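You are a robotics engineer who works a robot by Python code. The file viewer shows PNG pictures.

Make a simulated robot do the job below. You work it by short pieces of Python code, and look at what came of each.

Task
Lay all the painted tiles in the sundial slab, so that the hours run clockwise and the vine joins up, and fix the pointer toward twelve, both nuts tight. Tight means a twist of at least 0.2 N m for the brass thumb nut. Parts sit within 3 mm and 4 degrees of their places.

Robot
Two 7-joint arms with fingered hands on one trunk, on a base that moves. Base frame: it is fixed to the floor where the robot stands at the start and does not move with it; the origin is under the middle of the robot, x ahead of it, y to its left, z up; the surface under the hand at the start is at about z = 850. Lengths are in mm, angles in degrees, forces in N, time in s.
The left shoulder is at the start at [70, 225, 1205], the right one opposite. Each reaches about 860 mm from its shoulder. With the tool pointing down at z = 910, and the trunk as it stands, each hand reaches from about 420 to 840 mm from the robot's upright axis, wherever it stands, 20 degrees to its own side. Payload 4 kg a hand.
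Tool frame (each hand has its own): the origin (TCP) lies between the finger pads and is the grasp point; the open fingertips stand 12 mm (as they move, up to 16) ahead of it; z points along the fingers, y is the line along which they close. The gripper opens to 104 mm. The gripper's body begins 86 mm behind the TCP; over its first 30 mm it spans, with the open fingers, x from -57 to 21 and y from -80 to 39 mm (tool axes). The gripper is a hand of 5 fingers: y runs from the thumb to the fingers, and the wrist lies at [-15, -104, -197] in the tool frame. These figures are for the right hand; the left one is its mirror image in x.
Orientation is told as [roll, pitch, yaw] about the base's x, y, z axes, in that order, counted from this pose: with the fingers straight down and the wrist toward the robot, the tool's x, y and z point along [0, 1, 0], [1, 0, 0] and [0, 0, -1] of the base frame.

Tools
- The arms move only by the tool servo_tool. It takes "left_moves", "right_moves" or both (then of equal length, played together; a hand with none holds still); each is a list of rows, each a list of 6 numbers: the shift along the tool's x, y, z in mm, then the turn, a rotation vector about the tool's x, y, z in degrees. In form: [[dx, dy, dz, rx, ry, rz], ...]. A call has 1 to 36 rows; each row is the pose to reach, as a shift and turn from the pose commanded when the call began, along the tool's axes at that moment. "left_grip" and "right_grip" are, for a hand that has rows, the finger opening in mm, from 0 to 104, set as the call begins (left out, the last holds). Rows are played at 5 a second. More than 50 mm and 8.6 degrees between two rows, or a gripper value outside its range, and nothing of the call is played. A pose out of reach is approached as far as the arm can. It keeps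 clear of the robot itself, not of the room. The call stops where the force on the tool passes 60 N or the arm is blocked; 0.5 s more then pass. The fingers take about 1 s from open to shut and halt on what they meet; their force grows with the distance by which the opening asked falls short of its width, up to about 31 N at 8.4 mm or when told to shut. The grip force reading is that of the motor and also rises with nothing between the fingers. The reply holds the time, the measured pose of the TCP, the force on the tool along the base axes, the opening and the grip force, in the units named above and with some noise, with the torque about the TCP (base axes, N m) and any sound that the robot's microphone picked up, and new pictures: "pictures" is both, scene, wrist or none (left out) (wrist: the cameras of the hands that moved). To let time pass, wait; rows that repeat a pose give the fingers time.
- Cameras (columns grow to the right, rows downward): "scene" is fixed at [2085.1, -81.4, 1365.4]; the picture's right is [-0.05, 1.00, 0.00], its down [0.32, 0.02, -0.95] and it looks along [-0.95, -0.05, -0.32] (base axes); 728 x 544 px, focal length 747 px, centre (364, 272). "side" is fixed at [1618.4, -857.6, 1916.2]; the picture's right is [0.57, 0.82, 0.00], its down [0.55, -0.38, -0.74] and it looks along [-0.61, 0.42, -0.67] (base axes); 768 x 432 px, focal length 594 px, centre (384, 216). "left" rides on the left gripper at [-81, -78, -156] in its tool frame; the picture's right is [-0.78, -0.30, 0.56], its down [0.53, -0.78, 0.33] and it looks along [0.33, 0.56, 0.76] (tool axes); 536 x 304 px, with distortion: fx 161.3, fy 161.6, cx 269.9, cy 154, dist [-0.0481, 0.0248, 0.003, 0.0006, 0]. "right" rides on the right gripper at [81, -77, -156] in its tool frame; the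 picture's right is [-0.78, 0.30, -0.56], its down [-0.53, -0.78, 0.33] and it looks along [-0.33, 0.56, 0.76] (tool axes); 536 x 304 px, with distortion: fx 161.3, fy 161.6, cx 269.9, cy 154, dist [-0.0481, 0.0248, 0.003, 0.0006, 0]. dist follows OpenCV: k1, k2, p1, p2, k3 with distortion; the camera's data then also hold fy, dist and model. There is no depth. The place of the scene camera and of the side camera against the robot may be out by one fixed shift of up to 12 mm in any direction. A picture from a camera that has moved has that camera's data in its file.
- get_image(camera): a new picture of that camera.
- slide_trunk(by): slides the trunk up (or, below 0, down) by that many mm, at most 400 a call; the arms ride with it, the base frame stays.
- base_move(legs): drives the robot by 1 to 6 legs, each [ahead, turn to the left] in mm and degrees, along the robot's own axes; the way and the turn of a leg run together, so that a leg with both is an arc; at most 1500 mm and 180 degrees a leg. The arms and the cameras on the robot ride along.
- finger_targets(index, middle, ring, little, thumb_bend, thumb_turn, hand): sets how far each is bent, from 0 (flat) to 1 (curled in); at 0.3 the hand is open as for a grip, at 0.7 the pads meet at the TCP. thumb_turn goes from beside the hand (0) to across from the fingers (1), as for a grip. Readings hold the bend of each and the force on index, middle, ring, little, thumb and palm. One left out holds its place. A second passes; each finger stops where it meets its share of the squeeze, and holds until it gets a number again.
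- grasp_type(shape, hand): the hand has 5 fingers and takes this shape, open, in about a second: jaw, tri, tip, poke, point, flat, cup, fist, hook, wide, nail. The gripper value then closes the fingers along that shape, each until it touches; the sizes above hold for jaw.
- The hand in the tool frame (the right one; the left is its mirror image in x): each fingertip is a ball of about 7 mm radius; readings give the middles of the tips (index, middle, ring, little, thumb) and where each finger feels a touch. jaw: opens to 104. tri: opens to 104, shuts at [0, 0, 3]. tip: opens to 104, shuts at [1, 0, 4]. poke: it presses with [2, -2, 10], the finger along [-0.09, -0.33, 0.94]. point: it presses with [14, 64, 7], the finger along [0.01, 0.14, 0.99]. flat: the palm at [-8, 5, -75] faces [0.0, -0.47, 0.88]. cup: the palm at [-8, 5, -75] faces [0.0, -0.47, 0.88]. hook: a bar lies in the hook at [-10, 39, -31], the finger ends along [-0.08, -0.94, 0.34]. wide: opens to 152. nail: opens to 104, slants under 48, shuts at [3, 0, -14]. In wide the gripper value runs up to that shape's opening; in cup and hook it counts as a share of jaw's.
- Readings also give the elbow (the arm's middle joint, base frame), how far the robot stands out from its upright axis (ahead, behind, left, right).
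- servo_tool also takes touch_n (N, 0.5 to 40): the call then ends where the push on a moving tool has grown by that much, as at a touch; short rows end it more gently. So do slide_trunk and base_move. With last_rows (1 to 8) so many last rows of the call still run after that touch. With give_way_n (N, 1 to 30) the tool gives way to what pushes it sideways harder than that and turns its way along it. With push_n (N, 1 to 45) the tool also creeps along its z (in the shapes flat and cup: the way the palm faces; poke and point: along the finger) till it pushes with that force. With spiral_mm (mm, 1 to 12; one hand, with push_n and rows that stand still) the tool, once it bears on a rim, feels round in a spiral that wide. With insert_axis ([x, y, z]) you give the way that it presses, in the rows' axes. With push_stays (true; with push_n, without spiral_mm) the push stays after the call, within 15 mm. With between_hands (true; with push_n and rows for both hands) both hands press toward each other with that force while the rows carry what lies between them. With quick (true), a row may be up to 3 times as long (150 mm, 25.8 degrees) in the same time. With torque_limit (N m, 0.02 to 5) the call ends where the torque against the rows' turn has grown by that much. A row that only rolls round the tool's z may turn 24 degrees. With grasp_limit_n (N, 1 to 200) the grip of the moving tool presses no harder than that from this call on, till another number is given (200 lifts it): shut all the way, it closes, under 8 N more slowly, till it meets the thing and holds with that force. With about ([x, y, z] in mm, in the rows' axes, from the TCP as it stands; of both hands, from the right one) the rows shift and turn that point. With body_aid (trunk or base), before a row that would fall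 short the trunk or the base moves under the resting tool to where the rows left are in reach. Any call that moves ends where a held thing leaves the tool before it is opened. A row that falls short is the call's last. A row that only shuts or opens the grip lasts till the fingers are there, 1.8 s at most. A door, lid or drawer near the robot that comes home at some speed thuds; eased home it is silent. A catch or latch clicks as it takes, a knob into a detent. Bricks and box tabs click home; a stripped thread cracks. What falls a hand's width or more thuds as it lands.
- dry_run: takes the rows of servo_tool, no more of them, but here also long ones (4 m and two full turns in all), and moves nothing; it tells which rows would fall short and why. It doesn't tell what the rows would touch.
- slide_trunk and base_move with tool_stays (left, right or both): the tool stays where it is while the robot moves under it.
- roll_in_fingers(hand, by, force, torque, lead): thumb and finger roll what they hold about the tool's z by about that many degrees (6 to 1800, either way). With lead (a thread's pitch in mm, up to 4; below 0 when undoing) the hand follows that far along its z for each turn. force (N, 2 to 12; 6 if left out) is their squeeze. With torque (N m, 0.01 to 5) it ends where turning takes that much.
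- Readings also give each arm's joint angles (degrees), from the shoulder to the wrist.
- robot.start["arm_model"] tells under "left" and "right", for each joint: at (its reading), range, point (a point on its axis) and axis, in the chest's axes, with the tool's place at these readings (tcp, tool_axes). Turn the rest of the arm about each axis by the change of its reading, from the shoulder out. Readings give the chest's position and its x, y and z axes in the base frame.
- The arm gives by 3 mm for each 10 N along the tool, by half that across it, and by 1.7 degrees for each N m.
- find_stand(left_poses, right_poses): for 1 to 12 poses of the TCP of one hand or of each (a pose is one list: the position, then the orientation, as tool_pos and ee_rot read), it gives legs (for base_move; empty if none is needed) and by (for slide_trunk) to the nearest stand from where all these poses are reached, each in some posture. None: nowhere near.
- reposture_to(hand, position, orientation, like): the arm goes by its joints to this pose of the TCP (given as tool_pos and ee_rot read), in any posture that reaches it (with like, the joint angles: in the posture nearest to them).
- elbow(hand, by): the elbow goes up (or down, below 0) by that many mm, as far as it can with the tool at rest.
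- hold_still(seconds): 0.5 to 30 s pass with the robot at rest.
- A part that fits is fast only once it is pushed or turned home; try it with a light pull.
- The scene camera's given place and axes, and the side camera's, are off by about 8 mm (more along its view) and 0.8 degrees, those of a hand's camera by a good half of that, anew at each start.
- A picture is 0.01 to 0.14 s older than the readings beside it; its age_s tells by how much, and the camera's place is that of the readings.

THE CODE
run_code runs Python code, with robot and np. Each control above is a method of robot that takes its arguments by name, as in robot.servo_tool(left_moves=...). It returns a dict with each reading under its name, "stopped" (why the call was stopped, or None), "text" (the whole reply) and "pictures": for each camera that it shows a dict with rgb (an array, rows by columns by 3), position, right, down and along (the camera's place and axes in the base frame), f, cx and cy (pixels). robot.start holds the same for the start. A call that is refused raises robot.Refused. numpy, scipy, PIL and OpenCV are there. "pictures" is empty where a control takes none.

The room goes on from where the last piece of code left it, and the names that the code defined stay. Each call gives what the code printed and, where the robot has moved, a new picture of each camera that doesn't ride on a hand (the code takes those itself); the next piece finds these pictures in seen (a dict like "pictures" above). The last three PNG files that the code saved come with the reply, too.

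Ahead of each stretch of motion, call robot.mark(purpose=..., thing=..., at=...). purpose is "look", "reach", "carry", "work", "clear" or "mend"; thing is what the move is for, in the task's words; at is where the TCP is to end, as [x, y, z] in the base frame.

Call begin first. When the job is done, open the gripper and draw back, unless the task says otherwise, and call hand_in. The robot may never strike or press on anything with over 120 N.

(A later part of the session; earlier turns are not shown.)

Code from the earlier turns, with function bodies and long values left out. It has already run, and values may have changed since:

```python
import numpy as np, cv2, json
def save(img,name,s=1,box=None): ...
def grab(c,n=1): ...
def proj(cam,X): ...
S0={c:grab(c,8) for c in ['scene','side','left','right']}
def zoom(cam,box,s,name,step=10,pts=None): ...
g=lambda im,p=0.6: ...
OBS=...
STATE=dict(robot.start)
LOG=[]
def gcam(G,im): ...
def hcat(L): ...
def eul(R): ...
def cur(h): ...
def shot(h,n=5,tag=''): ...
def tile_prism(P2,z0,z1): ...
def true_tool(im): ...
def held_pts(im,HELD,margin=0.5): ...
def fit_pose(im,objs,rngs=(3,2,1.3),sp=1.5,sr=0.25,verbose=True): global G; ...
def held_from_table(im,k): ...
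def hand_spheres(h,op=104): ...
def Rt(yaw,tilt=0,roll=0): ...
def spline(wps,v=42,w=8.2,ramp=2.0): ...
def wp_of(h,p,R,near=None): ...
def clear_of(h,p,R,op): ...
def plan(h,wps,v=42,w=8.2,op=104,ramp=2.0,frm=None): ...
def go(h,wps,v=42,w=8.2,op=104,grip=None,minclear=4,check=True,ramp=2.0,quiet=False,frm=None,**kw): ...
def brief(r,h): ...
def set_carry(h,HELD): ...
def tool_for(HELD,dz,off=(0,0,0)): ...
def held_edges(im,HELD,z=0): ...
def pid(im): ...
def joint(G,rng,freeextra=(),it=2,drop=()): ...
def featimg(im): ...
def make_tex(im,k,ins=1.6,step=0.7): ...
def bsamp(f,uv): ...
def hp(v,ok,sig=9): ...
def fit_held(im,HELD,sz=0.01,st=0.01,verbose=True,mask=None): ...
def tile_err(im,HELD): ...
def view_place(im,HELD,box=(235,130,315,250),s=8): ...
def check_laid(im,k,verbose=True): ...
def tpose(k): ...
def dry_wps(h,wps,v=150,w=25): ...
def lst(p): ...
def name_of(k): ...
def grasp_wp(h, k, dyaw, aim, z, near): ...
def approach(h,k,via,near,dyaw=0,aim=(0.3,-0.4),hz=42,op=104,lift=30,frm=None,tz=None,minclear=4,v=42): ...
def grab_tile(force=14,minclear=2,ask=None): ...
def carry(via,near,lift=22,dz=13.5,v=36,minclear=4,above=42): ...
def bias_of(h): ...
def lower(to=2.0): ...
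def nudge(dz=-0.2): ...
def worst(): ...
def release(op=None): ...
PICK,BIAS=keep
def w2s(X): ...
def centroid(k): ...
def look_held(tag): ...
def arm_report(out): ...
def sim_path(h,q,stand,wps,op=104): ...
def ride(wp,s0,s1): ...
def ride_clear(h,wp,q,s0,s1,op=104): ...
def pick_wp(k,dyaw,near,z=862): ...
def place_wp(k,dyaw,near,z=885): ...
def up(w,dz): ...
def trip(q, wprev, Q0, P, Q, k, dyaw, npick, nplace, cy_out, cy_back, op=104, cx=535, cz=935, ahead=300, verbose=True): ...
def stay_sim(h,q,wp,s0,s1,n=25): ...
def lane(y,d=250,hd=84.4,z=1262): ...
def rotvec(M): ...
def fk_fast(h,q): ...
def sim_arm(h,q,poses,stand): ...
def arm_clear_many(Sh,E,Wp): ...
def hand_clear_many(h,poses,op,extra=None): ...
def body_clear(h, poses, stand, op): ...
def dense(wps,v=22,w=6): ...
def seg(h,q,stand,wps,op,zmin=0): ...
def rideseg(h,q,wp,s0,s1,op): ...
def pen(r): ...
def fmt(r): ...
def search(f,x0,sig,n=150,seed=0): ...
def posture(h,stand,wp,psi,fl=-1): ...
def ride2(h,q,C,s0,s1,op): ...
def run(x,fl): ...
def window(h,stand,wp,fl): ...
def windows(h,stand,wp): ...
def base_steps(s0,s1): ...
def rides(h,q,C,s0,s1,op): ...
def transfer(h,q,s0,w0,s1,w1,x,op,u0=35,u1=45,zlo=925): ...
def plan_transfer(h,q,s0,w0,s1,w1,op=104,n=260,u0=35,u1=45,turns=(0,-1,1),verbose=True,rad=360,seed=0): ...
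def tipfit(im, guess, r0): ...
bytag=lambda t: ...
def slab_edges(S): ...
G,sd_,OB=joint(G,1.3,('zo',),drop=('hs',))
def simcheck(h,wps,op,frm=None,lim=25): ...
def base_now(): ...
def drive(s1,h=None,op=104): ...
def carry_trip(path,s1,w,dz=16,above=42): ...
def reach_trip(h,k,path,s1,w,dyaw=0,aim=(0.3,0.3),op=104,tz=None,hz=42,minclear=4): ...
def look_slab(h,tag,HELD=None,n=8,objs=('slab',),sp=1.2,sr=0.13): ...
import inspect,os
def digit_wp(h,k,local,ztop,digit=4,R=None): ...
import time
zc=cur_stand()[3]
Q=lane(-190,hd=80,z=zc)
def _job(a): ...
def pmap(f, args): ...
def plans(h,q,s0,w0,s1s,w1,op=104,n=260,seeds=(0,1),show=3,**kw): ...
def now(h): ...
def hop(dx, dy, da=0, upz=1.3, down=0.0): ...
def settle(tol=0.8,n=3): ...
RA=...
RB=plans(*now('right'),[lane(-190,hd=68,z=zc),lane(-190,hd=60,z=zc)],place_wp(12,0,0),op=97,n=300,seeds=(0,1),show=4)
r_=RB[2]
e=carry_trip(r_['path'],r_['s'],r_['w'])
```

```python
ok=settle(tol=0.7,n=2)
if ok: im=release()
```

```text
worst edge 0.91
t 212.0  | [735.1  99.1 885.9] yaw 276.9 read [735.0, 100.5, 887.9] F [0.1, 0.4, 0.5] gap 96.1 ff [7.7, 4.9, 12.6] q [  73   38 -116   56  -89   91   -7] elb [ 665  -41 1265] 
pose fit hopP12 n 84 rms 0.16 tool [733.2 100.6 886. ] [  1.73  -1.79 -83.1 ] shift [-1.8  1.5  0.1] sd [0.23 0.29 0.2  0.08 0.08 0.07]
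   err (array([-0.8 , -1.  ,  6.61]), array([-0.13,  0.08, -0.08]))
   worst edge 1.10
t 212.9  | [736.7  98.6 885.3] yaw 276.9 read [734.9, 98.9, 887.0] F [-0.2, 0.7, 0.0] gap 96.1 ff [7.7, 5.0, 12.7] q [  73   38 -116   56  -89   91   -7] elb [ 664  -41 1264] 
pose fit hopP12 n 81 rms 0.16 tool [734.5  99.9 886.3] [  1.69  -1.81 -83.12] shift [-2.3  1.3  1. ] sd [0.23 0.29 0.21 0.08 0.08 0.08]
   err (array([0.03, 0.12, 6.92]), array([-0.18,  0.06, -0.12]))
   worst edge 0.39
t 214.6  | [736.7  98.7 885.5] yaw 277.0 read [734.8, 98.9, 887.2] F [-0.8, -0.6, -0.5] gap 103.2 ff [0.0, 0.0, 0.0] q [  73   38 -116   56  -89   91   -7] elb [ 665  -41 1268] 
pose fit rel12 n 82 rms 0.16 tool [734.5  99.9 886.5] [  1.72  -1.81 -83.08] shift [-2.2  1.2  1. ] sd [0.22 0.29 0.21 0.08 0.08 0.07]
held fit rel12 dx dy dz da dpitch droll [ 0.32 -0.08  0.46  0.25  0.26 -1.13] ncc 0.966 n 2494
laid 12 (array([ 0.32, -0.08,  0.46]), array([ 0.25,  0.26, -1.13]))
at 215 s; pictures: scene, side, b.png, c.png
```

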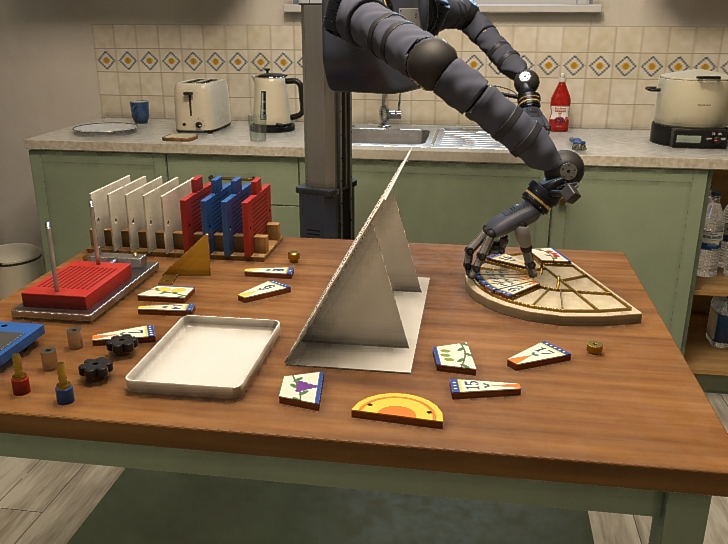

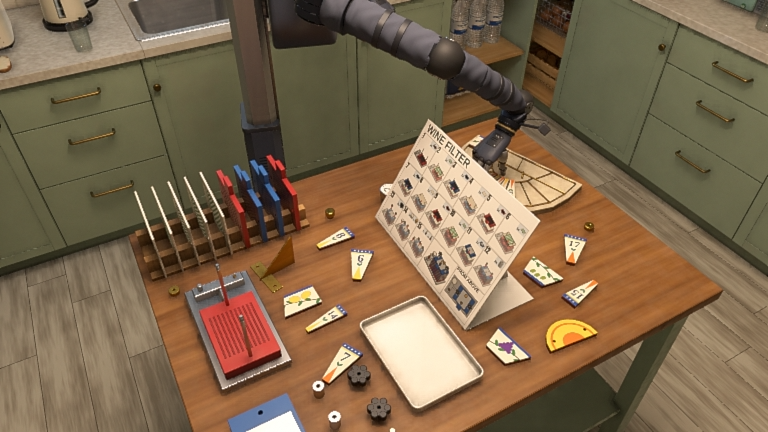

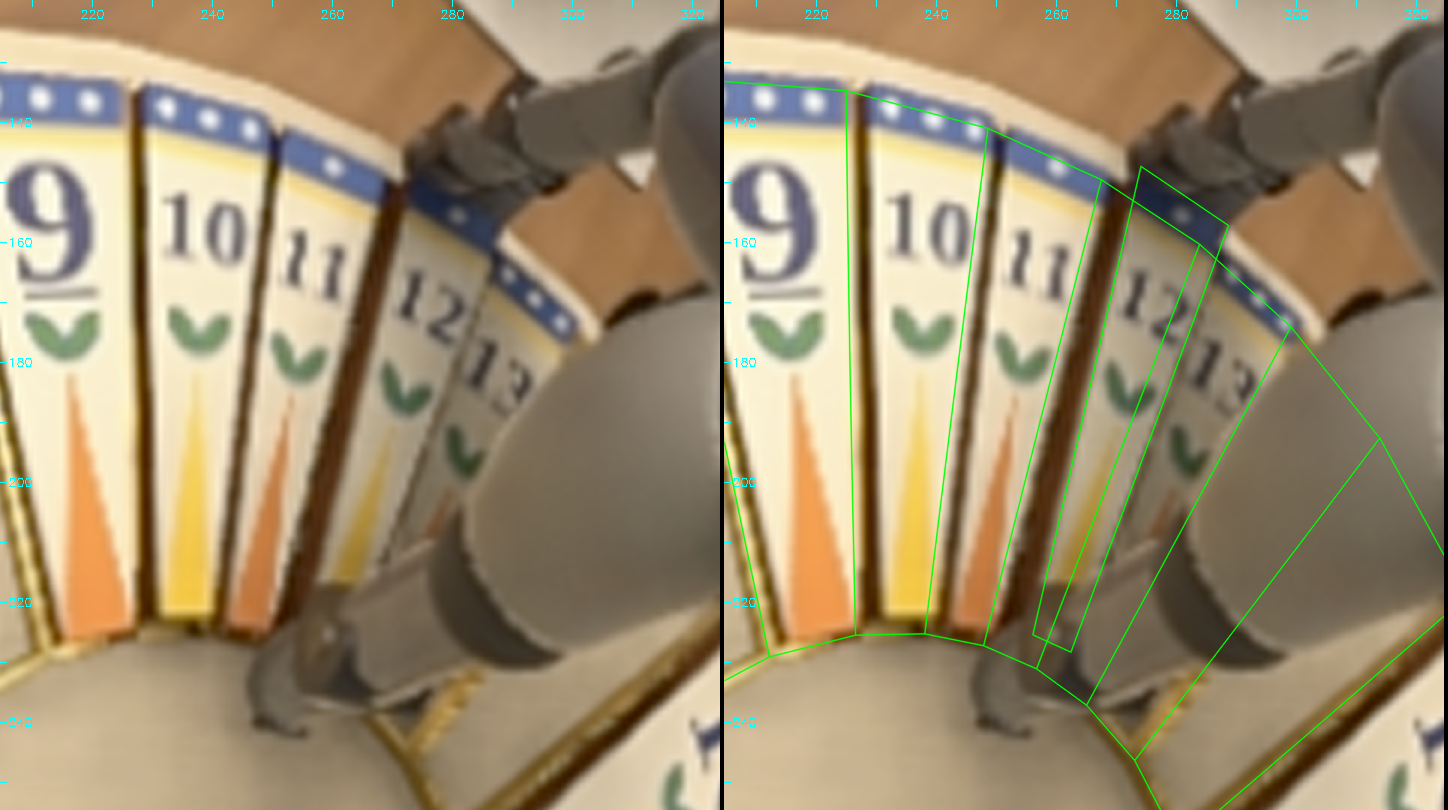

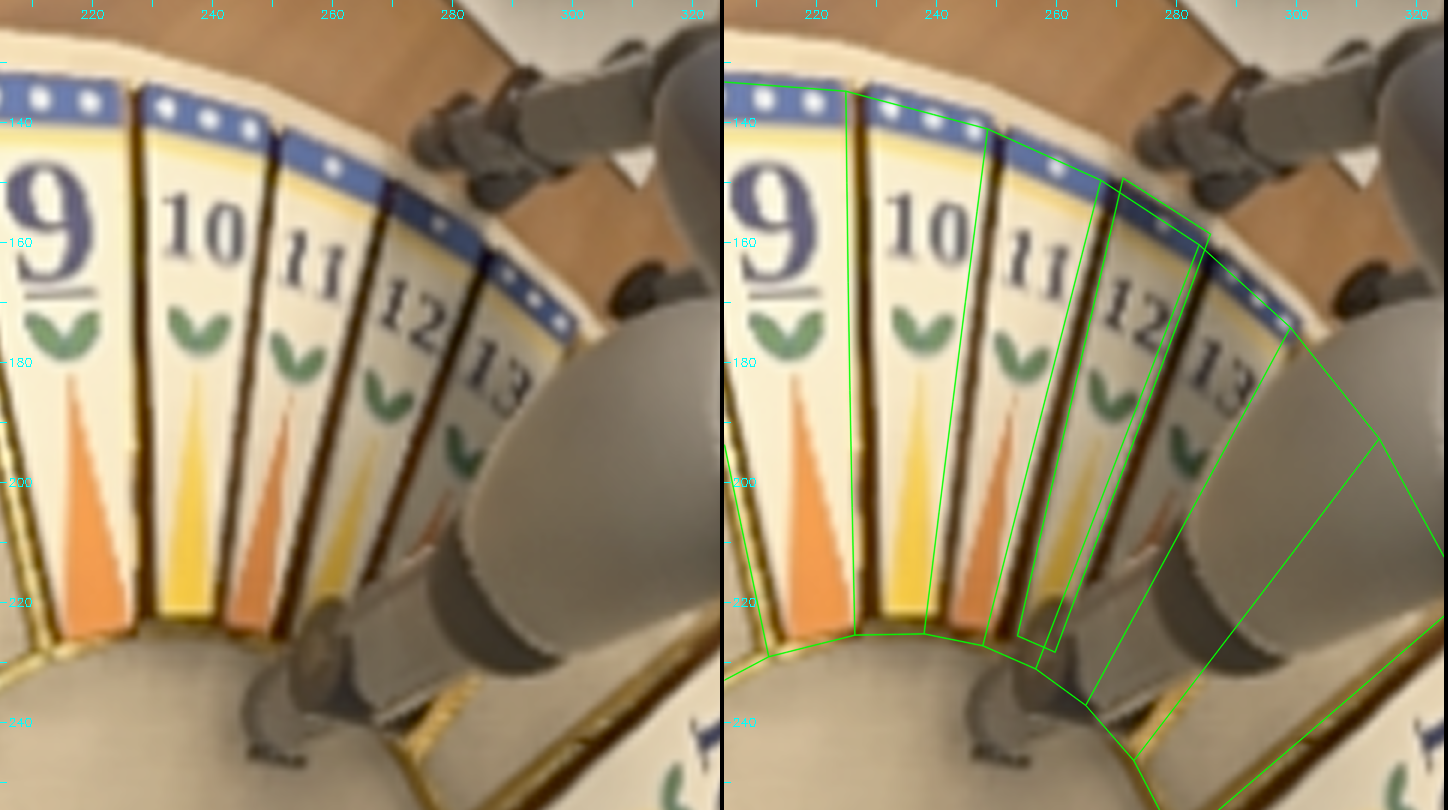

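```python
for k in (9,10,11,13):
    try: check_laid(im,k)
    except Exception as ex_: print(k,ex_)
t0=time.time()
S=[lane(-190,hd=25,z=zc),lane(-260,hd=30,z=zc),lane(-330,hd=45,z=zc),lane(-330,hd=30,z=zc),lane(-400,hd=45,z=zc),lane(-400,hd=60,z=zc)]
RA=plans(*now('right'),S,pick_wp(14,0,0),n=250,seeds=(0,),u0=25,show=6)
print(time.time()-t0)
```

```text
held fit rel12 dx dy dz da dpitch droll [ 0.32  0.23  0.4  -0.17  0.7  -0.45] ncc 0.958 n 3520
laid 9 (array([0.32, 0.23, 0.4 ]), array([-0.17,  0.7 , -0.45]))
held fit rel12 dx dy dz da dpitch droll [ 1.46 -0.09  0.16  0.42 -0.65  0.76] ncc 0.969 n 2885
laid 10 (array([ 1.46, -0.09,  0.16]), array([ 0.42, -0.65,  0.76]))
held fit rel12 dx dy dz da dpitch droll [ 0.46 -0.23 -0.1   0.27 -0.48 -0.33] ncc 0.972 n 2589
laid 11 (array([ 0.46, -0.23, -0.1 ]), array([ 0.27, -0.48, -0.33]))
held fit rel12 dx dy dz da dpitch droll [ 1.16 -1.09 -0.64  0.36 -0.05  0.42] ncc 0.955 n 1397
laid 13 (array([ 1.16, -1.09, -0.64]), array([ 0.36, -0.05,  0.42]))
[135, -400, 60, 1351] cost 65 yaw 277->94 [568, 42, 958, 255, 520, -3, 998, 233, 679, -343, 958, 165]
    m19(J6) arm 63 card hand 27 stud2 body 170 err 1 dq 6 n 9 q [80, 61, -108, 113, -70, 84, 61]
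    m90(J0) arm 64 card hand 63 card body 99 err 0 dq 0 n 9 q [80, 61, -108, 113, -70, 84, 61]
    m16(J4) arm 28 rod2 hand 45 rod2 body 181 err 1 dq 10 n 16 q [39, 72, -126, 28, 32, 67, 49]
[135, -400, 45, 1351] cost 80 yaw 277->94 [551, 118, 958, 257, 402, 147, 926, 246, 592, -263, 936, 183]
    m17(J6) arm 69 card hand 26 stud2 body 259 err 1 dq 5 n 11 q [72, 22, -105, 79, -69, 86, 56]
    m90(J0) arm 55 card hand 38 gauge body 99 err 0 dq 0 n 10 q [72, 22, -105, 79, -69, 86, 56]
    m11(J4) arm 28 rod2 hand 27 card body 261 err 1 dq 8 n 17 q [48, 58, -91, 23, -18, 66, 65]
[142, -330, 45, 1351] cost 108 yaw 277->94 [628, 81, 966, 248, 443, 30, 989, 223, 689, -365, 990, 154]
    m17(J6) arm 69 card hand 30 stud2 body 152 err 1 dq 7 n 11 q [78, 51, -107, 113, -69, 73, 78]
    m90(J0) arm 59 card hand 63 card body 99 err 0 dq 0 n 9 q [78, 51, -107, 113, -69, 73, 78]
    m7(J4) arm 23 rod2 hand 45 press body 159 err 7 dq 11 n 16 q [46, 61, -106, 20, -1, 70, 57]
[142, -330, 30, 1351] cost 210 yaw 277->94 [695, 43, 970, 259, 416, 38, 985, 248, 715, -401, 1006, 137]
    m17(J6) arm 65 card hand 27 card body 151 err 1 dq 6 n 12 q [78, 39, -108, 111, -71, 82, 67]
    m90(J0) arm 74 card hand 35 rack body 99 err 0 dq 0 n 11 q [78, 39, -108, 111, -71, 82, 67]
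    m-9(J4) arm 33 rod2 hand 35 rack body 157 err 18 dq 40 n 16 q [56, 36, -93, 3, -28, 75, 61]
[149, -260, 30, 1351] cost 398 yaw 277->94 [497, 78, 967, 241, 233, 117, 944, 176, 651, -272, 897, 129]
    m18(J6) arm 62 card hand 27 stud2 body 104 err 1 dq 12 n 72 q [72, 24, -111, 110, -100, 35, 154]
    m90(J0) arm 59 card hand 138 card body 99 err 0 dq 0 n 10 q [72, 24, -111, 110, -100, 35, 154]
    m-9(J4) arm 36 rod2 hand 33 gauge body 112 err 31 dq 130 n 20 q [82, 65, 36, 3, -163, 50, 45]
[155, -190, 25, 1351] cost 571 yaw 277->94 [617, 186, 932, 247, 235, 61, 936, 212, 671, -311, 909, 129]
    m14(J6) arm 58 card hand 19 stud2 body 126 err 1 dq 6 n 49 q [69, 20, -108, 107, -81, 52, 112]
    m90(J0) arm 46 card hand 133 card body 99 err 0 dq 0 n 5 q [69, 20, -108, 107, -81, 52, 112]
    m-9(J4) arm 44 card hand 26 gauge body 131 err 101 dq 107 n 20 q [60, 33, -73, 3, -52, 93, 49]
76.29503607749939
at 215 s; pictures: none, as the robot has not moved
```

```python
BIAS['right']=(0.45,-0.1,0)
from scipy.spatial import HalfspaceIntersection
from scipy.optimize import linprog
def obs_box(k):
    A=OBS[k]; o=[]
    for i in range(3):
        c=np.zeros(3); c[i]=1
        o.append((round(linprog(c,A[:,:3],-A[:,3],bounds=(None,None)).fun),round(-linprog(-c,A[:,:3],-A[:,3],bounds=(None,None)).fun)))
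    return o
for k in OBS: print(k,obs_box(k))
t0=time.time()
S=[lane(-400,hd=60,z=zc),lane(-430,hd=68,z=zc),lane(-380,hd=68,z=zc),lane(-440,hd=55,z=zc)]
RA=plans(*now('right'),S,pick_wp(14,0,0),n=300,seeds=(1,),u0=25,show=4)
for r_ in RA[:2]:
    print('--- from',r_['s'])
    r_['next']=plans('right',r_['q'],r_['s'],r_['w'],[Q,lane(-190,hd=68,z=zc)],place_wp(14,0,0),op=97,n=250,seeds=(0,),show=2)
print(time.time()-t0)
```

```text
card [(652, 1089), (-266, -50), (852, 1120)]
cardfoot [(652, 1089), (-266, -35), (850, 858)]
rack [(370, 590), (-761, -392), (850, 995)]
racktab [(455, 522), (-560, -398), (850, 1021)]
rackfoot [(380, 587), (-776, -367), (850, 895)]
press [(628, 931), (-766, -592), (850, 872)]
plate [(728, 913), (-752, -614), (850, 898)]
manif [(647, 685), (-732, -605), (850, 905)]
rod1 [(740, 750), (-679, -669), (850, 1027)]
rod2 [(888, 898), (-694, -684), (850, 1027)]
gauge [(581, 633), (-176, -124), (850, 884)]
cap [(567, 593), (-334, -308), (850, 874)]
knob1 [(1019, 1067), (-547, -499), (850, 878)]
knob2 [(1103, 1151), (-555, -507), (850, 878)]
sp1 [(1013, 1035), (-618, -596), (850, 884)]
sp2 [(1088, 1110), (-625, -603), (850, 884)]
tray [(932, 1198), (-484, -283), (850, 877)]
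blue [(991, 1180), (-803, -666), (850, 883)]
ptr [(673, 684), (-572, -477), (853, 944)]
stud1 [(759, 765), (198, 204), (850, 896)]
stud2 [(680, 686), (180, 186), (850, 895)]
[135, -400, 60, 1351] cost 63 yaw 277->94 [593, 82, 984, 248, 530, 44, 1024, 228, 697, -355, 958, 159]
    m17(J6) arm 68 card hand 31 stud2 body 190 err 1 dq 7 n 8 q [83, 57, -105, 105, -64, 87, 63]
    m90(J0) arm 58 card hand 48 card body 99 err 0 dq 0 n 9 q [83, 57, -105, 105, -64, 87, 63]
    m16(J4) arm 28 rod2 hand 46 rod2 body 197 err 1 dq 10 n 15 q [40, 72, -126, 28, 33, 67, 49]
[132, -430, 68, 1351] cost 65 yaw 277->94 [653, 68, 936, 257, 537, 10, 953, 245, 781, -368, 946, 151]
    m19(J6) arm 56 card hand 32 stud2 body 208 err 1 dq 7 n 7 q [77, 54, -110, 105, -75, 86, 49]
    m90(J0) arm 58 card hand 43 card body 99 err 0 dq 0 n 8 q [77, 54, -110, 105, -75, 86, 49]
    m18(J4) arm 28 rod2 hand 28 card body 218 err 1 dq 12 n 17 q [31, 74, -134, 30, 52, 71, 45]
[131, -440, 55, 1351] cost 66 yaw 277->94 [615, 115, 960, 263, 488, 76, 956, 234, 701, -329, 929, 164]
    m16(J6) arm 69 card hand 29 stud2 body 225 err 1 dq 7 n 9 q [76, 44, -106, 96, -68, 82, 60]
    m90(J0) arm 58 card hand 56 card body 99 err 0 dq 0 n 10 q [76, 44, -106, 96, -68, 82, 60]
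    m21(J4) arm 28 rod2 hand 40 rod2 body 236 err 1 dq 6 n 15 q [42, 69, -98, 33, -1, 59, 62]
[137, -380, 68, 1351] cost 99 yaw 277->94 [509, 52, 959, 241, 450, 39, 1000, 222, 629, -292, 927, 186]
    m19(J6) arm 61 card hand 26 stud2 body 156 err 1 dq 7 n 10 q [78, 52, -105, 112, -67, 75, 78]
    m90(J0) arm 72 card hand 88 card body 99 err 0 dq 0 n 7 q [78, 52, -105, 112, -67, 75, 78]
    m4(J4) arm 29 rod2 hand 32 card body 161 err 1 dq 14 n 19 q [13, 68, -142, 16, 75, 81, 46]
--- from (np.float64(135.0492358953361), np.float64(-400.0), 60, 1351.0)
[155, -190, 80, 1351] cost 62 yaw 94->255 [746, -396, 983, 123, 504, -258, 954, 184, 497, 100, 958, 215]
    m23(J4) arm 28 rod2 hand 28 rod2 body 190 err 1 dq 11 n 15 q [71, 69, -107, 114, -68, 58, 84]
    m90(J0) arm 56 card hand 54 card body 99 err 0 dq 0 n 7 q [71, 69, -107, 114, -68, 58, 84]
    m22(J6) arm 63 card hand 33 stud2 body 203 err 1 dq 6 n 9 q [69, 57, -110, 67, -77, 88, 12]
[155, -190, 68, 1351] cost 64 yaw 94->255 [730, -390, 1005, 152, 503, -244, 980, 211, 542, 49, 976, 236]
    m23(J4) arm 28 rod2 hand 28 rod2 body 181 err 1 dq 12 n 16 q [77, 60, -108, 111, -68, 75, 71]
    m90(J0) arm 56 card hand 52 card body 99 err 0 dq 0 n 8 q [77, 60, -108, 111, -68, 75, 71]
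    m18(J6) arm 58 card hand 37 stud2 body 192 err 1 dq 6 n 8 q [71, 38, -110, 54, -77, 93, 8]
--- from (np.float64(132.13493082208873), np.float64(-430.0), 68, 1351.0)
[155, -190, 80, 1351] cost 61 yaw 94->255 [696, -379, 935, 144, 517, -256, 991, 207, 534, 62, 938, 234]
    m21(J3) arm 28 rod2 hand 28 rod2 body 191 err 1 dq 13 n 14 q [70, 73, -98, 113, -68, 76, 72]
    m90(J0) arm 57 card hand 55 card body 99 err 0 dq 0 n 7 q [70, 73, -98, 113, -68, 76, 72]
    m21(J6) arm 62 card hand 30 stud2 body 205 err 1 dq 6 n 8 q [65, 58, -103, 67, -80, 90, 12]
[155, -190, 68, 1351] cost 63 yaw 94->255 [746, -363, 943, 154, 518, -179, 1018, 231, 571, 68, 985, 239]
    m21(J3) arm 28 rod2 hand 28 rod2 body 211 err 1 dq 13 n 16 q [85, 54, -108, 101, -63, 88, 58]
    m90(J0) arm 58 card hand 44 card body 99 err 0 dq 0 n 8 q [85, 54, -108, 101, -63, 88, 58]
    m19(J6) arm 60 card hand 37 stud2 body 227 err 1 dq 6 n 7 q [72, 37, -112, 54, -76, 92, 8]
113.99470639228821
at 215 s; pictures: none, as the robot has not moved
```

```python
r_=RA[0]; im=reach_trip('right',14,r_['path'],r_['s'],r_['w'],aim=(0.0,0.5))
```

```text
rows 9 clear (30.5, 'stud2', 0.19) t 216.9  | [ 528.8   42.5 1024.8] yaw 228.3 read [527.9, 44.4, 1026.2] F [-0.6, 0.7, 0.0] gap 103.1 ff [0.0, 0.0, 0.0] q [  83   57 -105  106  -65   86   64] elb [ 716 -132 1325] 
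legs [[0, 17.0], [-211.4, 0], [0, -24.5]] -> [139.3, -399.2, 59.8]  edge dist 246
   sim m30(J6) arm 32 rod2 hand 55 card body 193 err 1 dq 8 n 14 q [51, 82, -123, 44, 17, 61, 52]
rows 17 clear (29.0, 'rod2', 0.98) t 225.3  | [ 876.5 -506.8  904.4] yaw 94.3 read [875.3, -505.3, 905.6] F [0.3, -0.6, 0.6] gap 103.1 ff [0.0, 0.0, 0.0] q [  52   83 -123   44   16   61   52] elb [ 670 -580 1309] 
table 14 [(np.float64(876.09), np.float64(0.1), np.float64(0.1)), (np.float64(-509.19), np.float64(-3.44), np.float64(0.24)), (np.float64(94.2), np.float64(0.01), np.float64(0.21))] n 32 rms 0.12
at 225 s; pictures: scene, side, a.png
```

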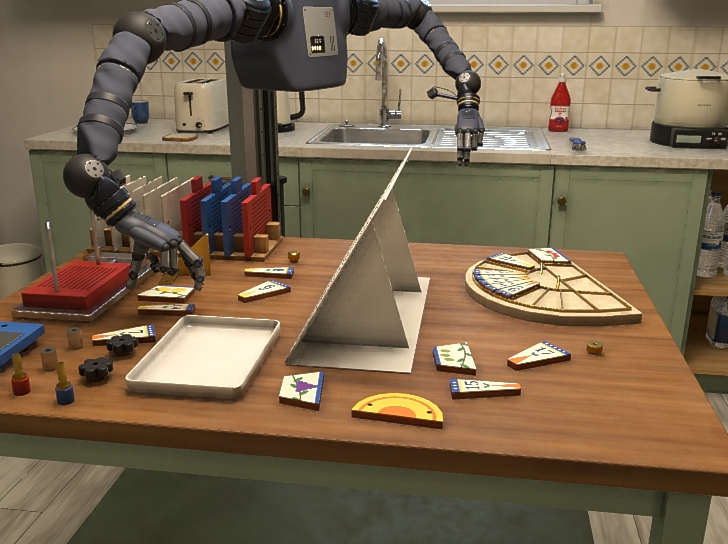

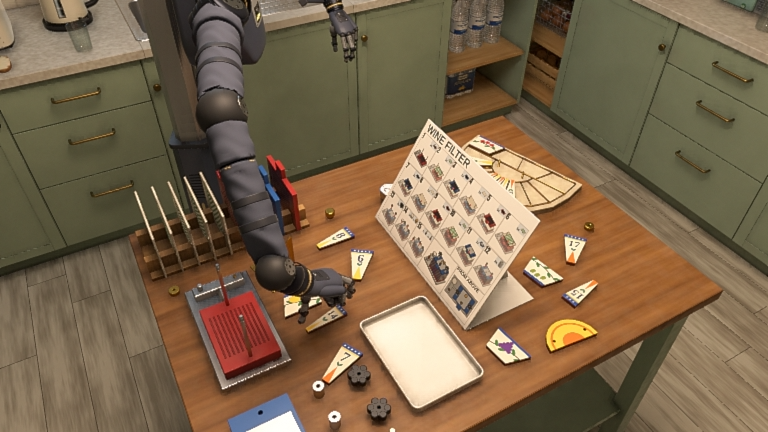

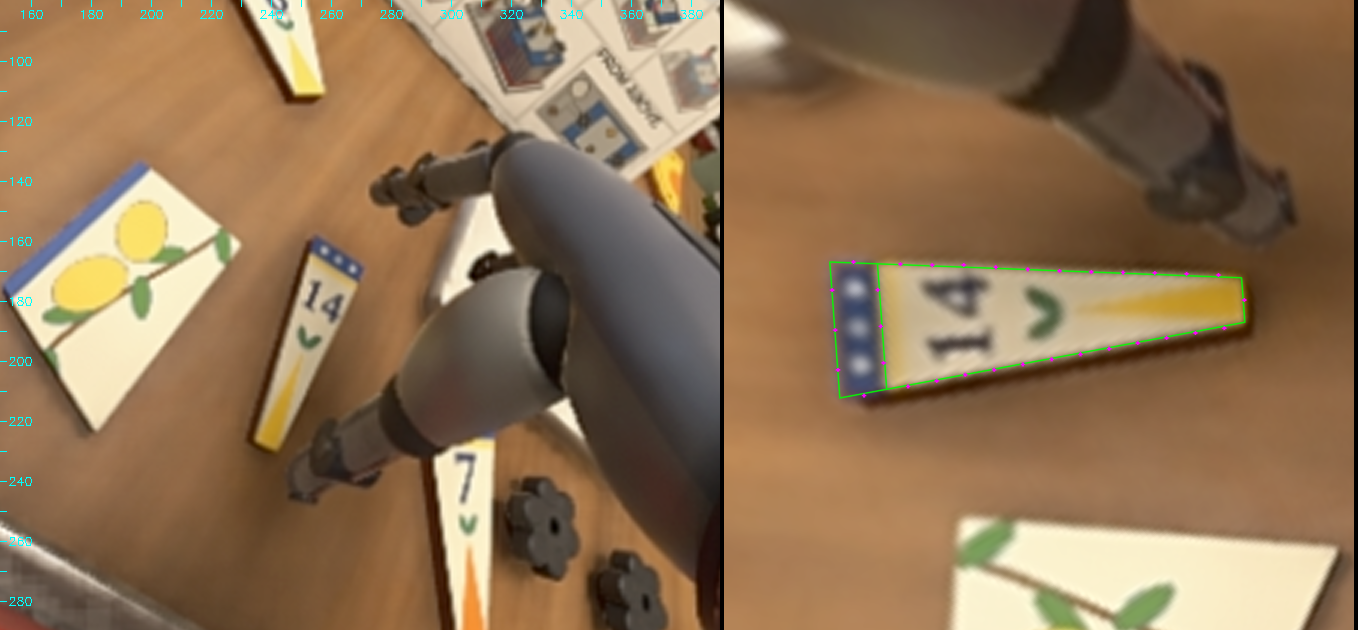

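```python
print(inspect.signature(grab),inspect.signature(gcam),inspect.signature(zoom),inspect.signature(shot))
sc=grab('scene',4); sd=grab('side',4)
from PIL import Image,ImageDraw
def mark_pts(im,pts,box,s,gam=0.8):
    cam=gcam(G,im); z=zoom(g(im['rgb'],gam),box,s,None); z=Image.fromarray(np.asarray(z)) if not isinstance(z,Image.Image) else z; d=ImageDraw.Draw(z)
    for P in pts:
        u,v=proj(cam,np.array(P,float)); x=(u-box[0]+0.5)*s; y=(v-box[1]+0.5)*s; d.ellipse([x-3,y-3,x+3,y+3],outline=(0,255,0))
    return z
p,R=cur('right'); Wp=p+R@np.array([-15,-104,-197.])
pts=[(893,-689,1027),(745,-674,1027),Wp]
save(hcat([mark_pts(sc,pts,(20,120,220,330),3.5),mark_pts(sd,pts,(180,220,380,400),3.5)]),'a.png')
print(Wp)
```

```text
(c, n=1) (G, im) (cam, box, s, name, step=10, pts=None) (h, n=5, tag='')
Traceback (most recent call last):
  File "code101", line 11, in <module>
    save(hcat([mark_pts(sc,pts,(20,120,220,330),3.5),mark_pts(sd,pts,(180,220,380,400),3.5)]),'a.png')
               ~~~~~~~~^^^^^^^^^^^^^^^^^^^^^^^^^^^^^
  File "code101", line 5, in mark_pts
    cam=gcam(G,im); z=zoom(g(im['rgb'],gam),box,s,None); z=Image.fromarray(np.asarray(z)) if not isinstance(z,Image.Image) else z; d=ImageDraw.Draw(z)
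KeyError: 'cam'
at 225 s; pictures: none, as the robot has not moved
```

```python
print(list(sc.keys()), [ (q.get('cam'),q.get('tag')) for q in LOG[:8]], list(S0.keys()) if isinstance(S0,dict) else type(S0))
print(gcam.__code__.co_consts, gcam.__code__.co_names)
```

```text
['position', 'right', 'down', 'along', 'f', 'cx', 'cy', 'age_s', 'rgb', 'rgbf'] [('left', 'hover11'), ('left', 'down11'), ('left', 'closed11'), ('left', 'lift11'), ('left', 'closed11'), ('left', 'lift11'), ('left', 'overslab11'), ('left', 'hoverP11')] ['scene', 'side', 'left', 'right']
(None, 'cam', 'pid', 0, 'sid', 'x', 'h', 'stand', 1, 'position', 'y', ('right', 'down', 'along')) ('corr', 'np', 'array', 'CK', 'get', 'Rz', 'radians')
at 225 s; pictures: none, as the robot has not moved
```

```python
def fixed(c,n=4):
    im=grab(c,n); im['cam']=c; return im
sc=fixed('scene'); sd=fixed('side')
save(hcat([mark_pts(sc,pts,(20,120,220,330),3.5),mark_pts(sd,pts,(180,220,380,400),3.5)]),'a.png')
print(Wp)
```

```text
Traceback (most recent call last):
  File "code103", line 4, in <module>
    save(hcat([mark_pts(sc,pts,(20,120,220,330),3.5),mark_pts(sd,pts,(180,220,380,400),3.5)]),'a.png')
         ~~~~^^^^^^^^^^^^^^^^^^^^^^^^^^^^^^^^^^^^^^^^^^^^^^^^^^^^^^^^^^^^^^^^^^^^^^^^^^^^^^^^
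  File "code22", line 16, in hcat
    H=max(a.shape[0] for a in L); return np.concatenate([np.pad(a,((0,H-a.shape[0]),(0,4),(0,0))) for a in L],1)
  File "code22", line 16, in <genexpr>
    H=max(a.shape[0] for a in L); return np.concatenate([np.pad(a,((0,H-a.shape[0]),(0,4),(0,0))) for a in L],1)
          ^^^^^^^
AttributeError: 'Image' object has no attribute 'shape'. Did you mean: 'save'?
at 225 s; pictures: none, as the robot has not moved
```

```python
def mark_pts(im,pts,box,s,gam=0.8,col=(0,255,0),rad=3):
    cam=gcam(G,im); z=Image.fromarray(np.asarray(zoom(g(im['rgb'],gam),box,s,None))); d=ImageDraw.Draw(z)
    for P in pts:
        u,v=proj(cam,np.array(P,float)); x=(u-box[0]+0.5)*s; y=(v-box[1]+0.5)*s; d.ellipse([x-rad,y-rad,x+rad,y+rad],outline=col)
    return np.array(z)
save(hcat([mark_pts(sc,pts,(20,120,220,330),3.5),mark_pts(sd,pts,(180,220,380,400),3.5)]),'a.png')
print(Wp)
```

```text
[ 899.3772447  -612.98891299 1099.40785884]
at 225 s; pictures: a.png
```

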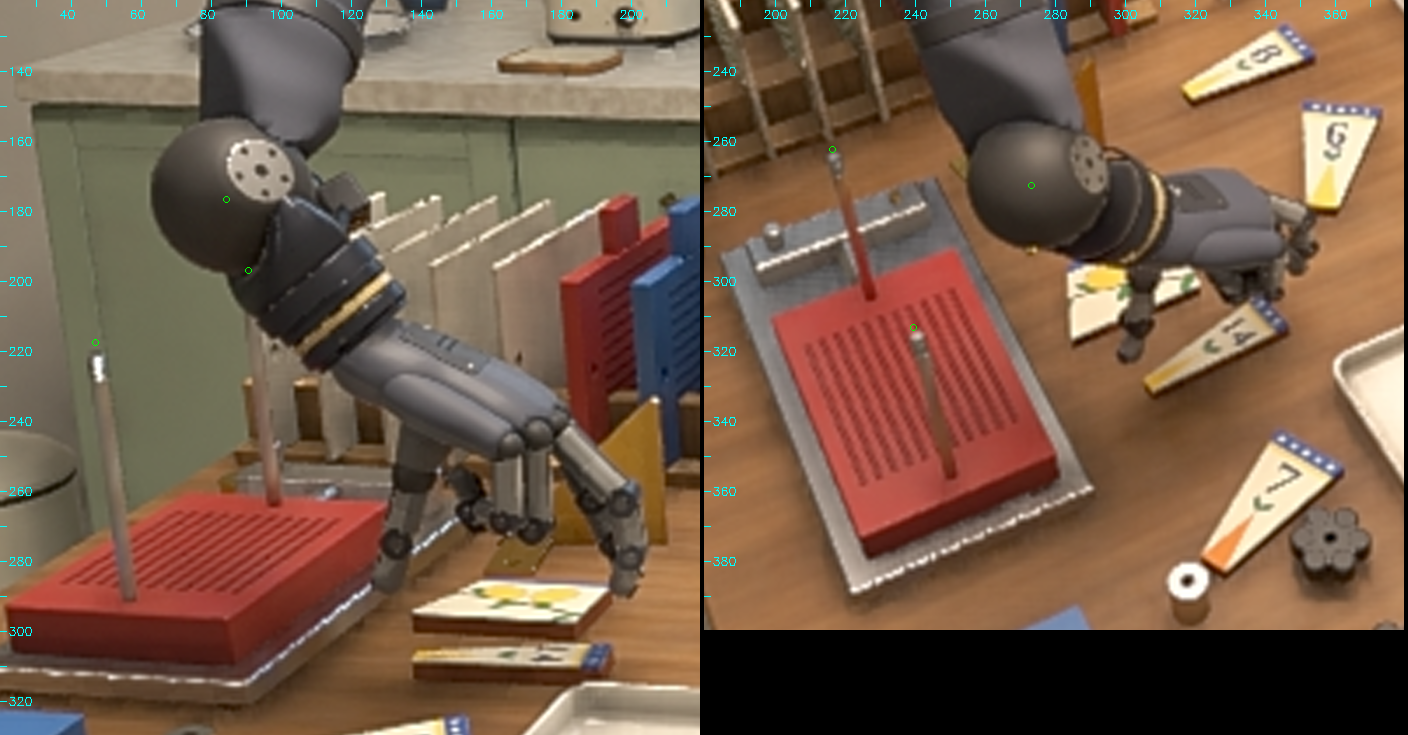

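```python
H=grab_tile()
save(zoom(g(PICK['imc']['rgb'],0.8),(190,110,380,304),4,None),'b.png')
RB=plans(*now('right'),[Q,lane(-190,hd=72,z=zc)],place_wp(14,0,0),op=97,n=300,seeds=(0,1),show=4,u0=45)
```

```text
rows 12 clear (9.3, 'tray', 0.86) t 228.5 stopped in row 12 (right hand): the force on the tool changed by as much as was asked; the | [ 875.  -509.7  858.5] yaw 94.3 read [874.6, -509.8, 860.7] F [0.6, -0.5, 2.2] gap 104.0 ff [0.1, 1.5, 0.2] q [  37   72 -121   30   30   66   48] elb [ 668 -554 1257] 
t 229.4  | [ 875.  -510.6  860.1] yaw 94.2 read [874.5, -510.2, 860.8] F [-0.7, -0.6, 1.7] gap 93.2 ff [7.7, 5.8, 14.6] q [  37   72 -121   30   30   66   48] elb [ 670 -553 1256] 
[[8.9, 49.7, 0.1], [-9.4, 50.0, 4.4], None, None, [-0.2, -49.3, -1.3]]
z by pose -1.34 held fit closed14 dx dy dz da dpitch droll [ 0.55 -0.78  0.    0.57 -0.    0.  ] ncc 0.975 n 2751
held fit closed14 dx dy dz da dpitch droll [-0.26  0.23  0.41  0.01 -0.    0.  ] ncc 0.976 n 2690
in tool [-1.77  1.6  -1.2 ]
[155, -190, 80, 1351] cost 68 yaw 94->255 [737, -367, 970, 155, 558, -255, 1031, 212, 538, 83, 990, 238]
    m24(J4) arm 23 rod2 hand 45 press body 188 err 1 dq 10 n 14 q [83, 67, -105, 110, -64, 85, 65]
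    m90(J0) arm 67 card hand 53 card body 99 err 0 dq 0 n 7 q [83, 67, -105, 110, -64, 85, 65]
    m21(J6) arm 75 card hand 37 stud2 body 201 err 1 dq 5 n 8 q [70, 57, -111, 67, -76, 87, 12]
[155, -190, 80, 1351] cost 68 yaw 94->255 [700, -390, 984, 144, 516, -296, 980, 202, 556, 79, 993, 225]
    m24(J4) arm 23 rod2 hand 40 rack body 173 err 1 dq 10 n 14 q [68, 72, -100, 117, -72, 73, 74]
    m90(J0) arm 61 card hand 58 rack body 99 err 0 dq 0 n 7 q [68, 72, -100, 117, -72, 73, 74]
    m18(J6) arm 65 card hand 39 stud2 body 183 err 1 dq 7 n 9 q [64, 58, -102, 67, -81, 91, 12]
[155, -190, 72, 1351] cost 69 yaw 94->255 [699, -366, 989, 151, 518, -252, 991, 211, 564, 91, 973, 232]
    m24(J4) arm 23 rod2 hand 43 press body 181 err 1 dq 10 n 15 q [73, 63, -100, 112, -69, 79, 71]
    m90(J0) arm 56 card hand 55 card body 99 err 0 dq 0 n 8 q [73, 63, -100, 112, -69, 79, 71]
    m17(J6) arm 56 card hand 36 stud2 body 196 err 1 dq 7 n 8 q [68, 45, -105, 59, -81, 93, 10]
[155, -190, 72, 1351] cost 70 yaw 94->255 [692, -346, 1006, 173, 538, -241, 1032, 221, 581, 95, 977, 250]
    m24(J4) arm 23 rod2 hand 43 press body 177 err 1 dq 11 n 16 q [79, 61, -100, 110, -67, 89, 64]
    m90(J0) arm 68 card hand 56 card body 99 err 0 dq 0 n 8 q [79, 61, -100, 110, -67, 89, 64]
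    m17(J6) arm 57 card hand 36 stud2 body 194 err 1 dq 6 n 8 q [68, 45, -105, 59, -80, 93, 10]
at 229 s; pictures: scene, side, b.png
```

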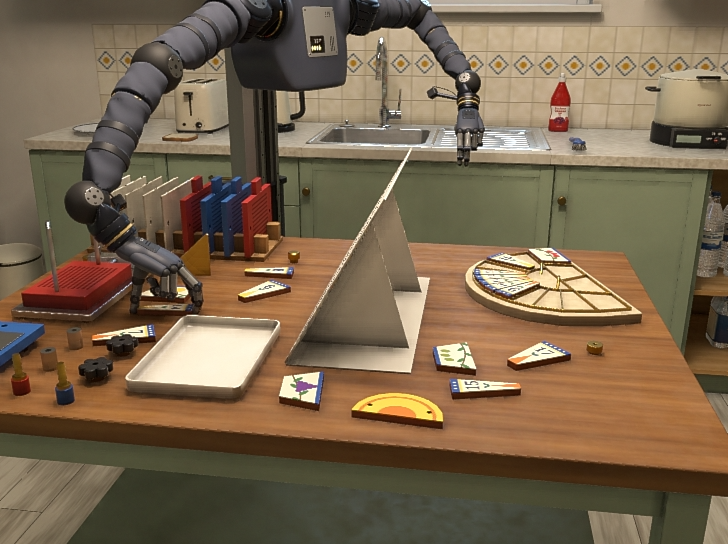

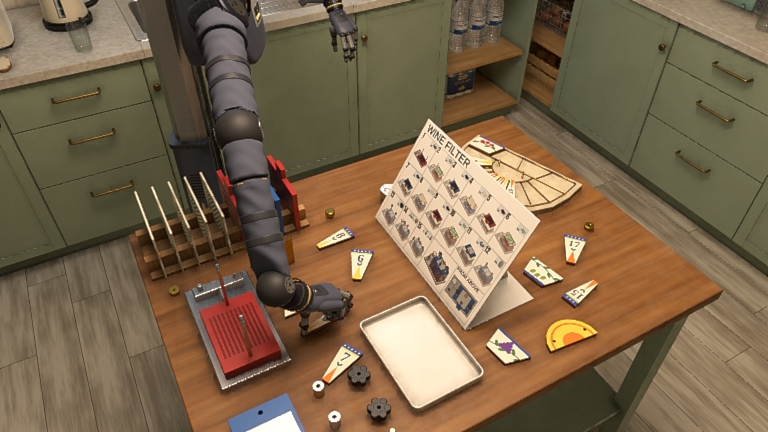

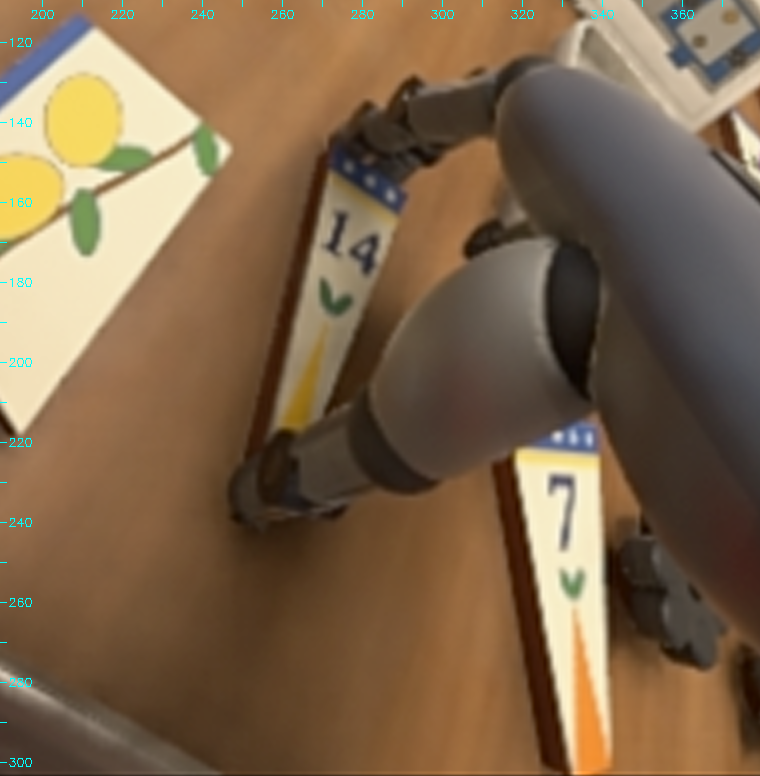

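```python
simcheck.__defaults__=(None,20)
r_=RB[0]; e=carry_trip(r_['path'],r_['s'],r_['w'])
simcheck.__defaults__=(None,25)
assert abs(e[0][0])<7 and abs(e[0][1])<7 and 12<e[0][2]<21
lower(); print(worst(),STATE['right_touch'])
```

```text
rows 19 clear (19.1, 'tray', 0.0) t 233.6  | [ 560.1 -252.6 1030.5] yaw 211.9 read [558.4, -252.5, 1030.3] F [-0.2, -0.2, -0.6] gap 91.8 ff [9.0, 6.1, 15.0] q [  82   66 -104  109  -64   85   66] elb [ 694 -465 1331] 
legs [[0, 25.8], [209.8, 0], [0, -5.6]] -> [156.5, -190.4, 79.9]  edge dist 249
   sim m22(J6) arm 77 card hand 139 stud2 body 203 err 1 dq 5 n 8 q [69, 58, -110, 67, -76, 88, 12]
rows 10 clear (21.9, 'stud2', 0.85) t 239.9  | [691.8 104.4 895.6] yaw 254.4 read [691.6, 106.0, 897.4] F [-0.4, 0.5, -0.5] gap 90.9 ff [9.1, 5.8, 15.0] q [  69   58 -109   67  -76   89   12] elb [ 684  -32 1283] 
pose fit hoverP14 n 86 rms 0.13 tool [689.9 105.  896.7] [  -0.24   -1.2  -105.64] shift [-2.   0.6  1. ] sd [0.25 0.34 0.19 0.09 0.07 0.07]
held fit hoverP14 dx dy dz da dpitch droll [-0.12  0.12  0.21  0.04 -0.01  0.25] ncc 0.978 n 2670
   err (array([-1.97, -1.9 , 17.71]), array([-0.19, -0.12, -0.12]))
rows 8 clear (23.4, 'stud2', 0.0) t 242.1 stopped in row 8 (right hand): the force on the tool changed by as much as was asked; the  | [692.8 101.4 884.6] yaw 254.5 read [691.3, 101.8, 884.6] F [0.9, 0.3, 0.2] gap 90.7 ff [9.1, 6.0, 14.9] q [  68   57 -109   65  -76   88   11] elb [ 682  -29 1275] 
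pose fit touchP14 n 64 rms 0.15 tool [689.7 102.2 884.1] [  -0.2    -1.18 -105.58] shift [-3.1  0.8 -0.5] sd [0.23 0.32 0.17 0.09 0.07 0.07]
   err (array([ 1.04, -1.29,  5.13]), array([ 0.06, -0.1 , -0.09]))
1.1614026875871757 [[9.5, 49.0, 0.6], [-9.3, 48.6, 3.7], None, None, [0.2, -48.9, -2.3]]
at 242 s; pictures: scene, side, b.png
```

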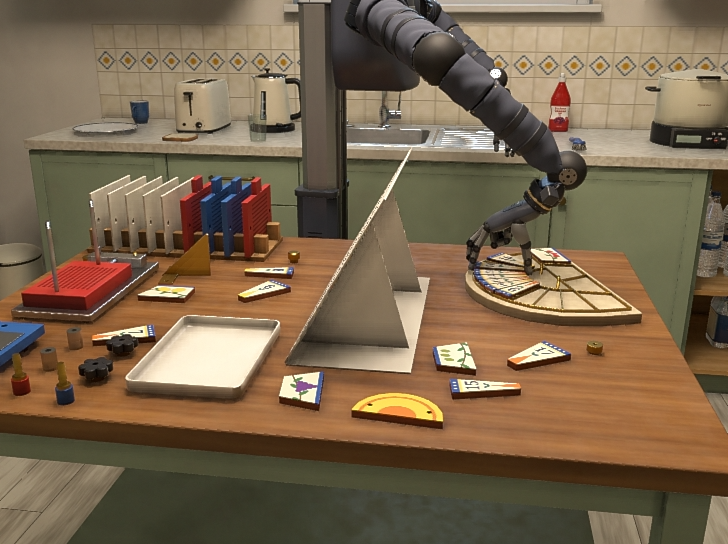

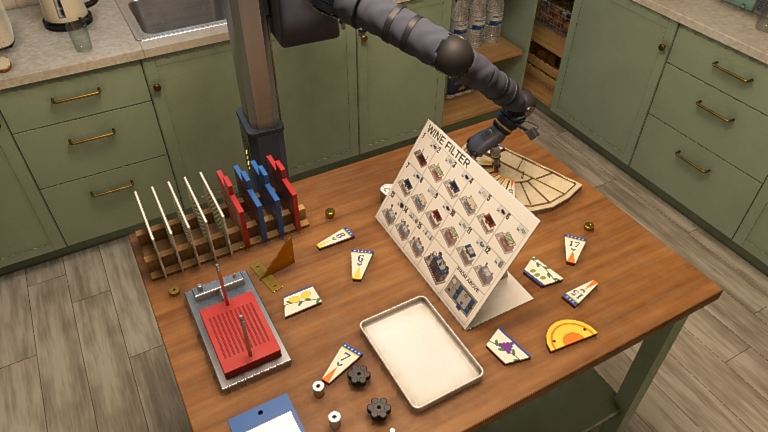

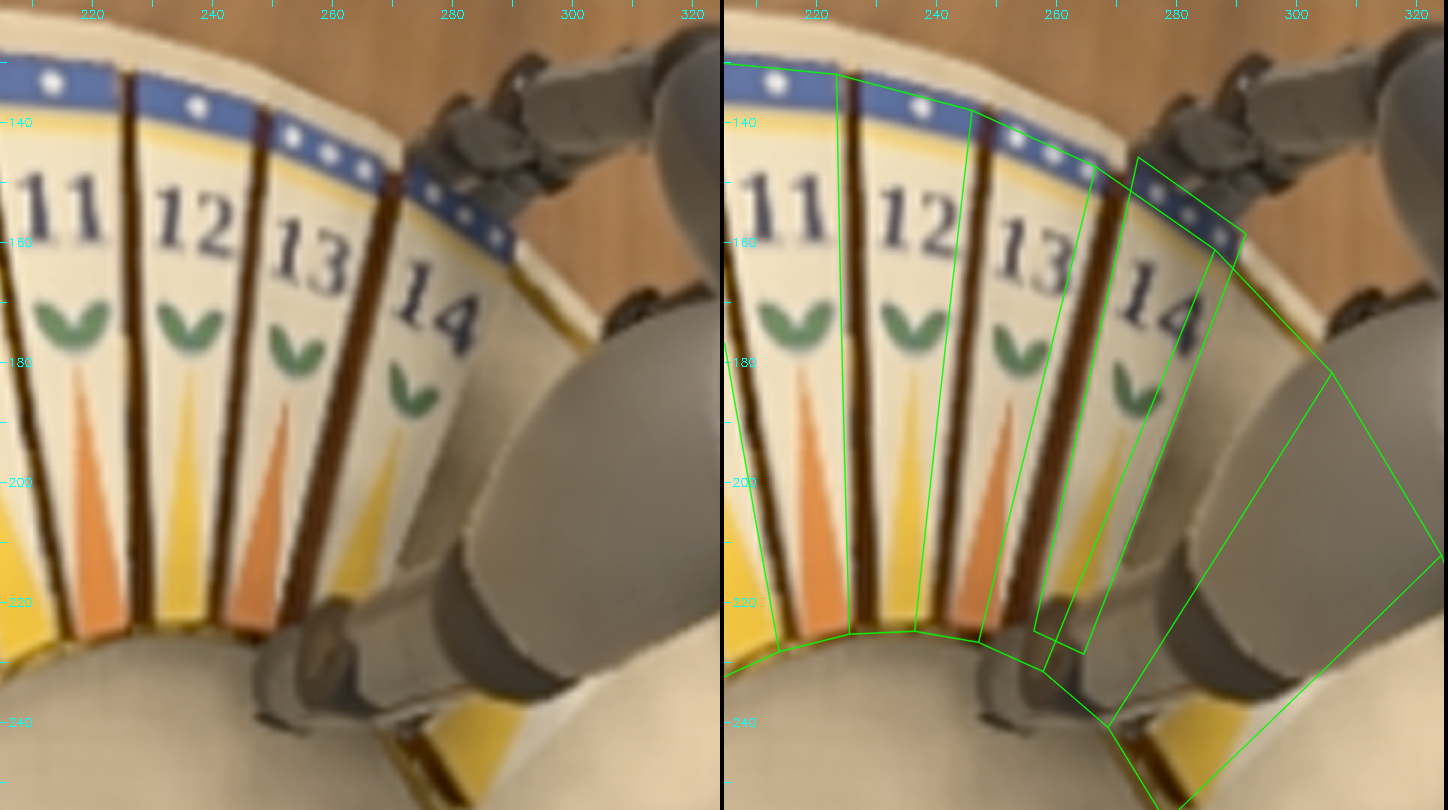

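```python
ok=settle(tol=0.75,n=2)
if ok: im=release()
```

```text
worst edge 1.16
t 242.9  | [694.4 101.6 884.3] yaw 254.4 read [692.0, 101.9, 886.2] F [0.2, -0.1, -0.3] gap 92.2 ff [8.7, 5.4, 13.9] q [  68   57 -109   65  -76   88   11] elb [ 682  -29 1275] 
pose fit hopP14 n 60 rms 0.15 tool [691.4 102.8 884.9] [  -0.2    -1.14 -105.69] shift [-3.   1.2  0.6] sd [0.24 0.32 0.17 0.09 0.07 0.07]
   err (array([-0.23,  0.27,  5.93]), array([ 0.16, -0.06, -0.09]))
   worst edge 0.69
t 248.5  | [694.2 101.5 884.6] yaw 254.4 read [691.8, 101.7, 886.5] F [-0.4, -0.2, 0.0] gap 95.8 ff [0.0, 0.0, 0.0] q [  68   57 -109   65  -76   88   11] elb [ 682  -31 1277] 
pose fit rel14 n 61 rms 0.15 tool [691.2 102.7 885.1] [  -0.2    -1.13 -105.67] shift [-3.   1.2  0.5] sd [0.24 0.32 0.16 0.09 0.07 0.07]
held fit rel14 dx dy dz da dpitch droll [ 0.01  0.76  1.38  0.02 -0.22  0.13] ncc 0.981 n 3250
laid 14 (array([0.01, 0.76, 1.38]), array([ 0.02, -0.22,  0.13]))
at 250 s; pictures: scene, side, b.png, c.png
```

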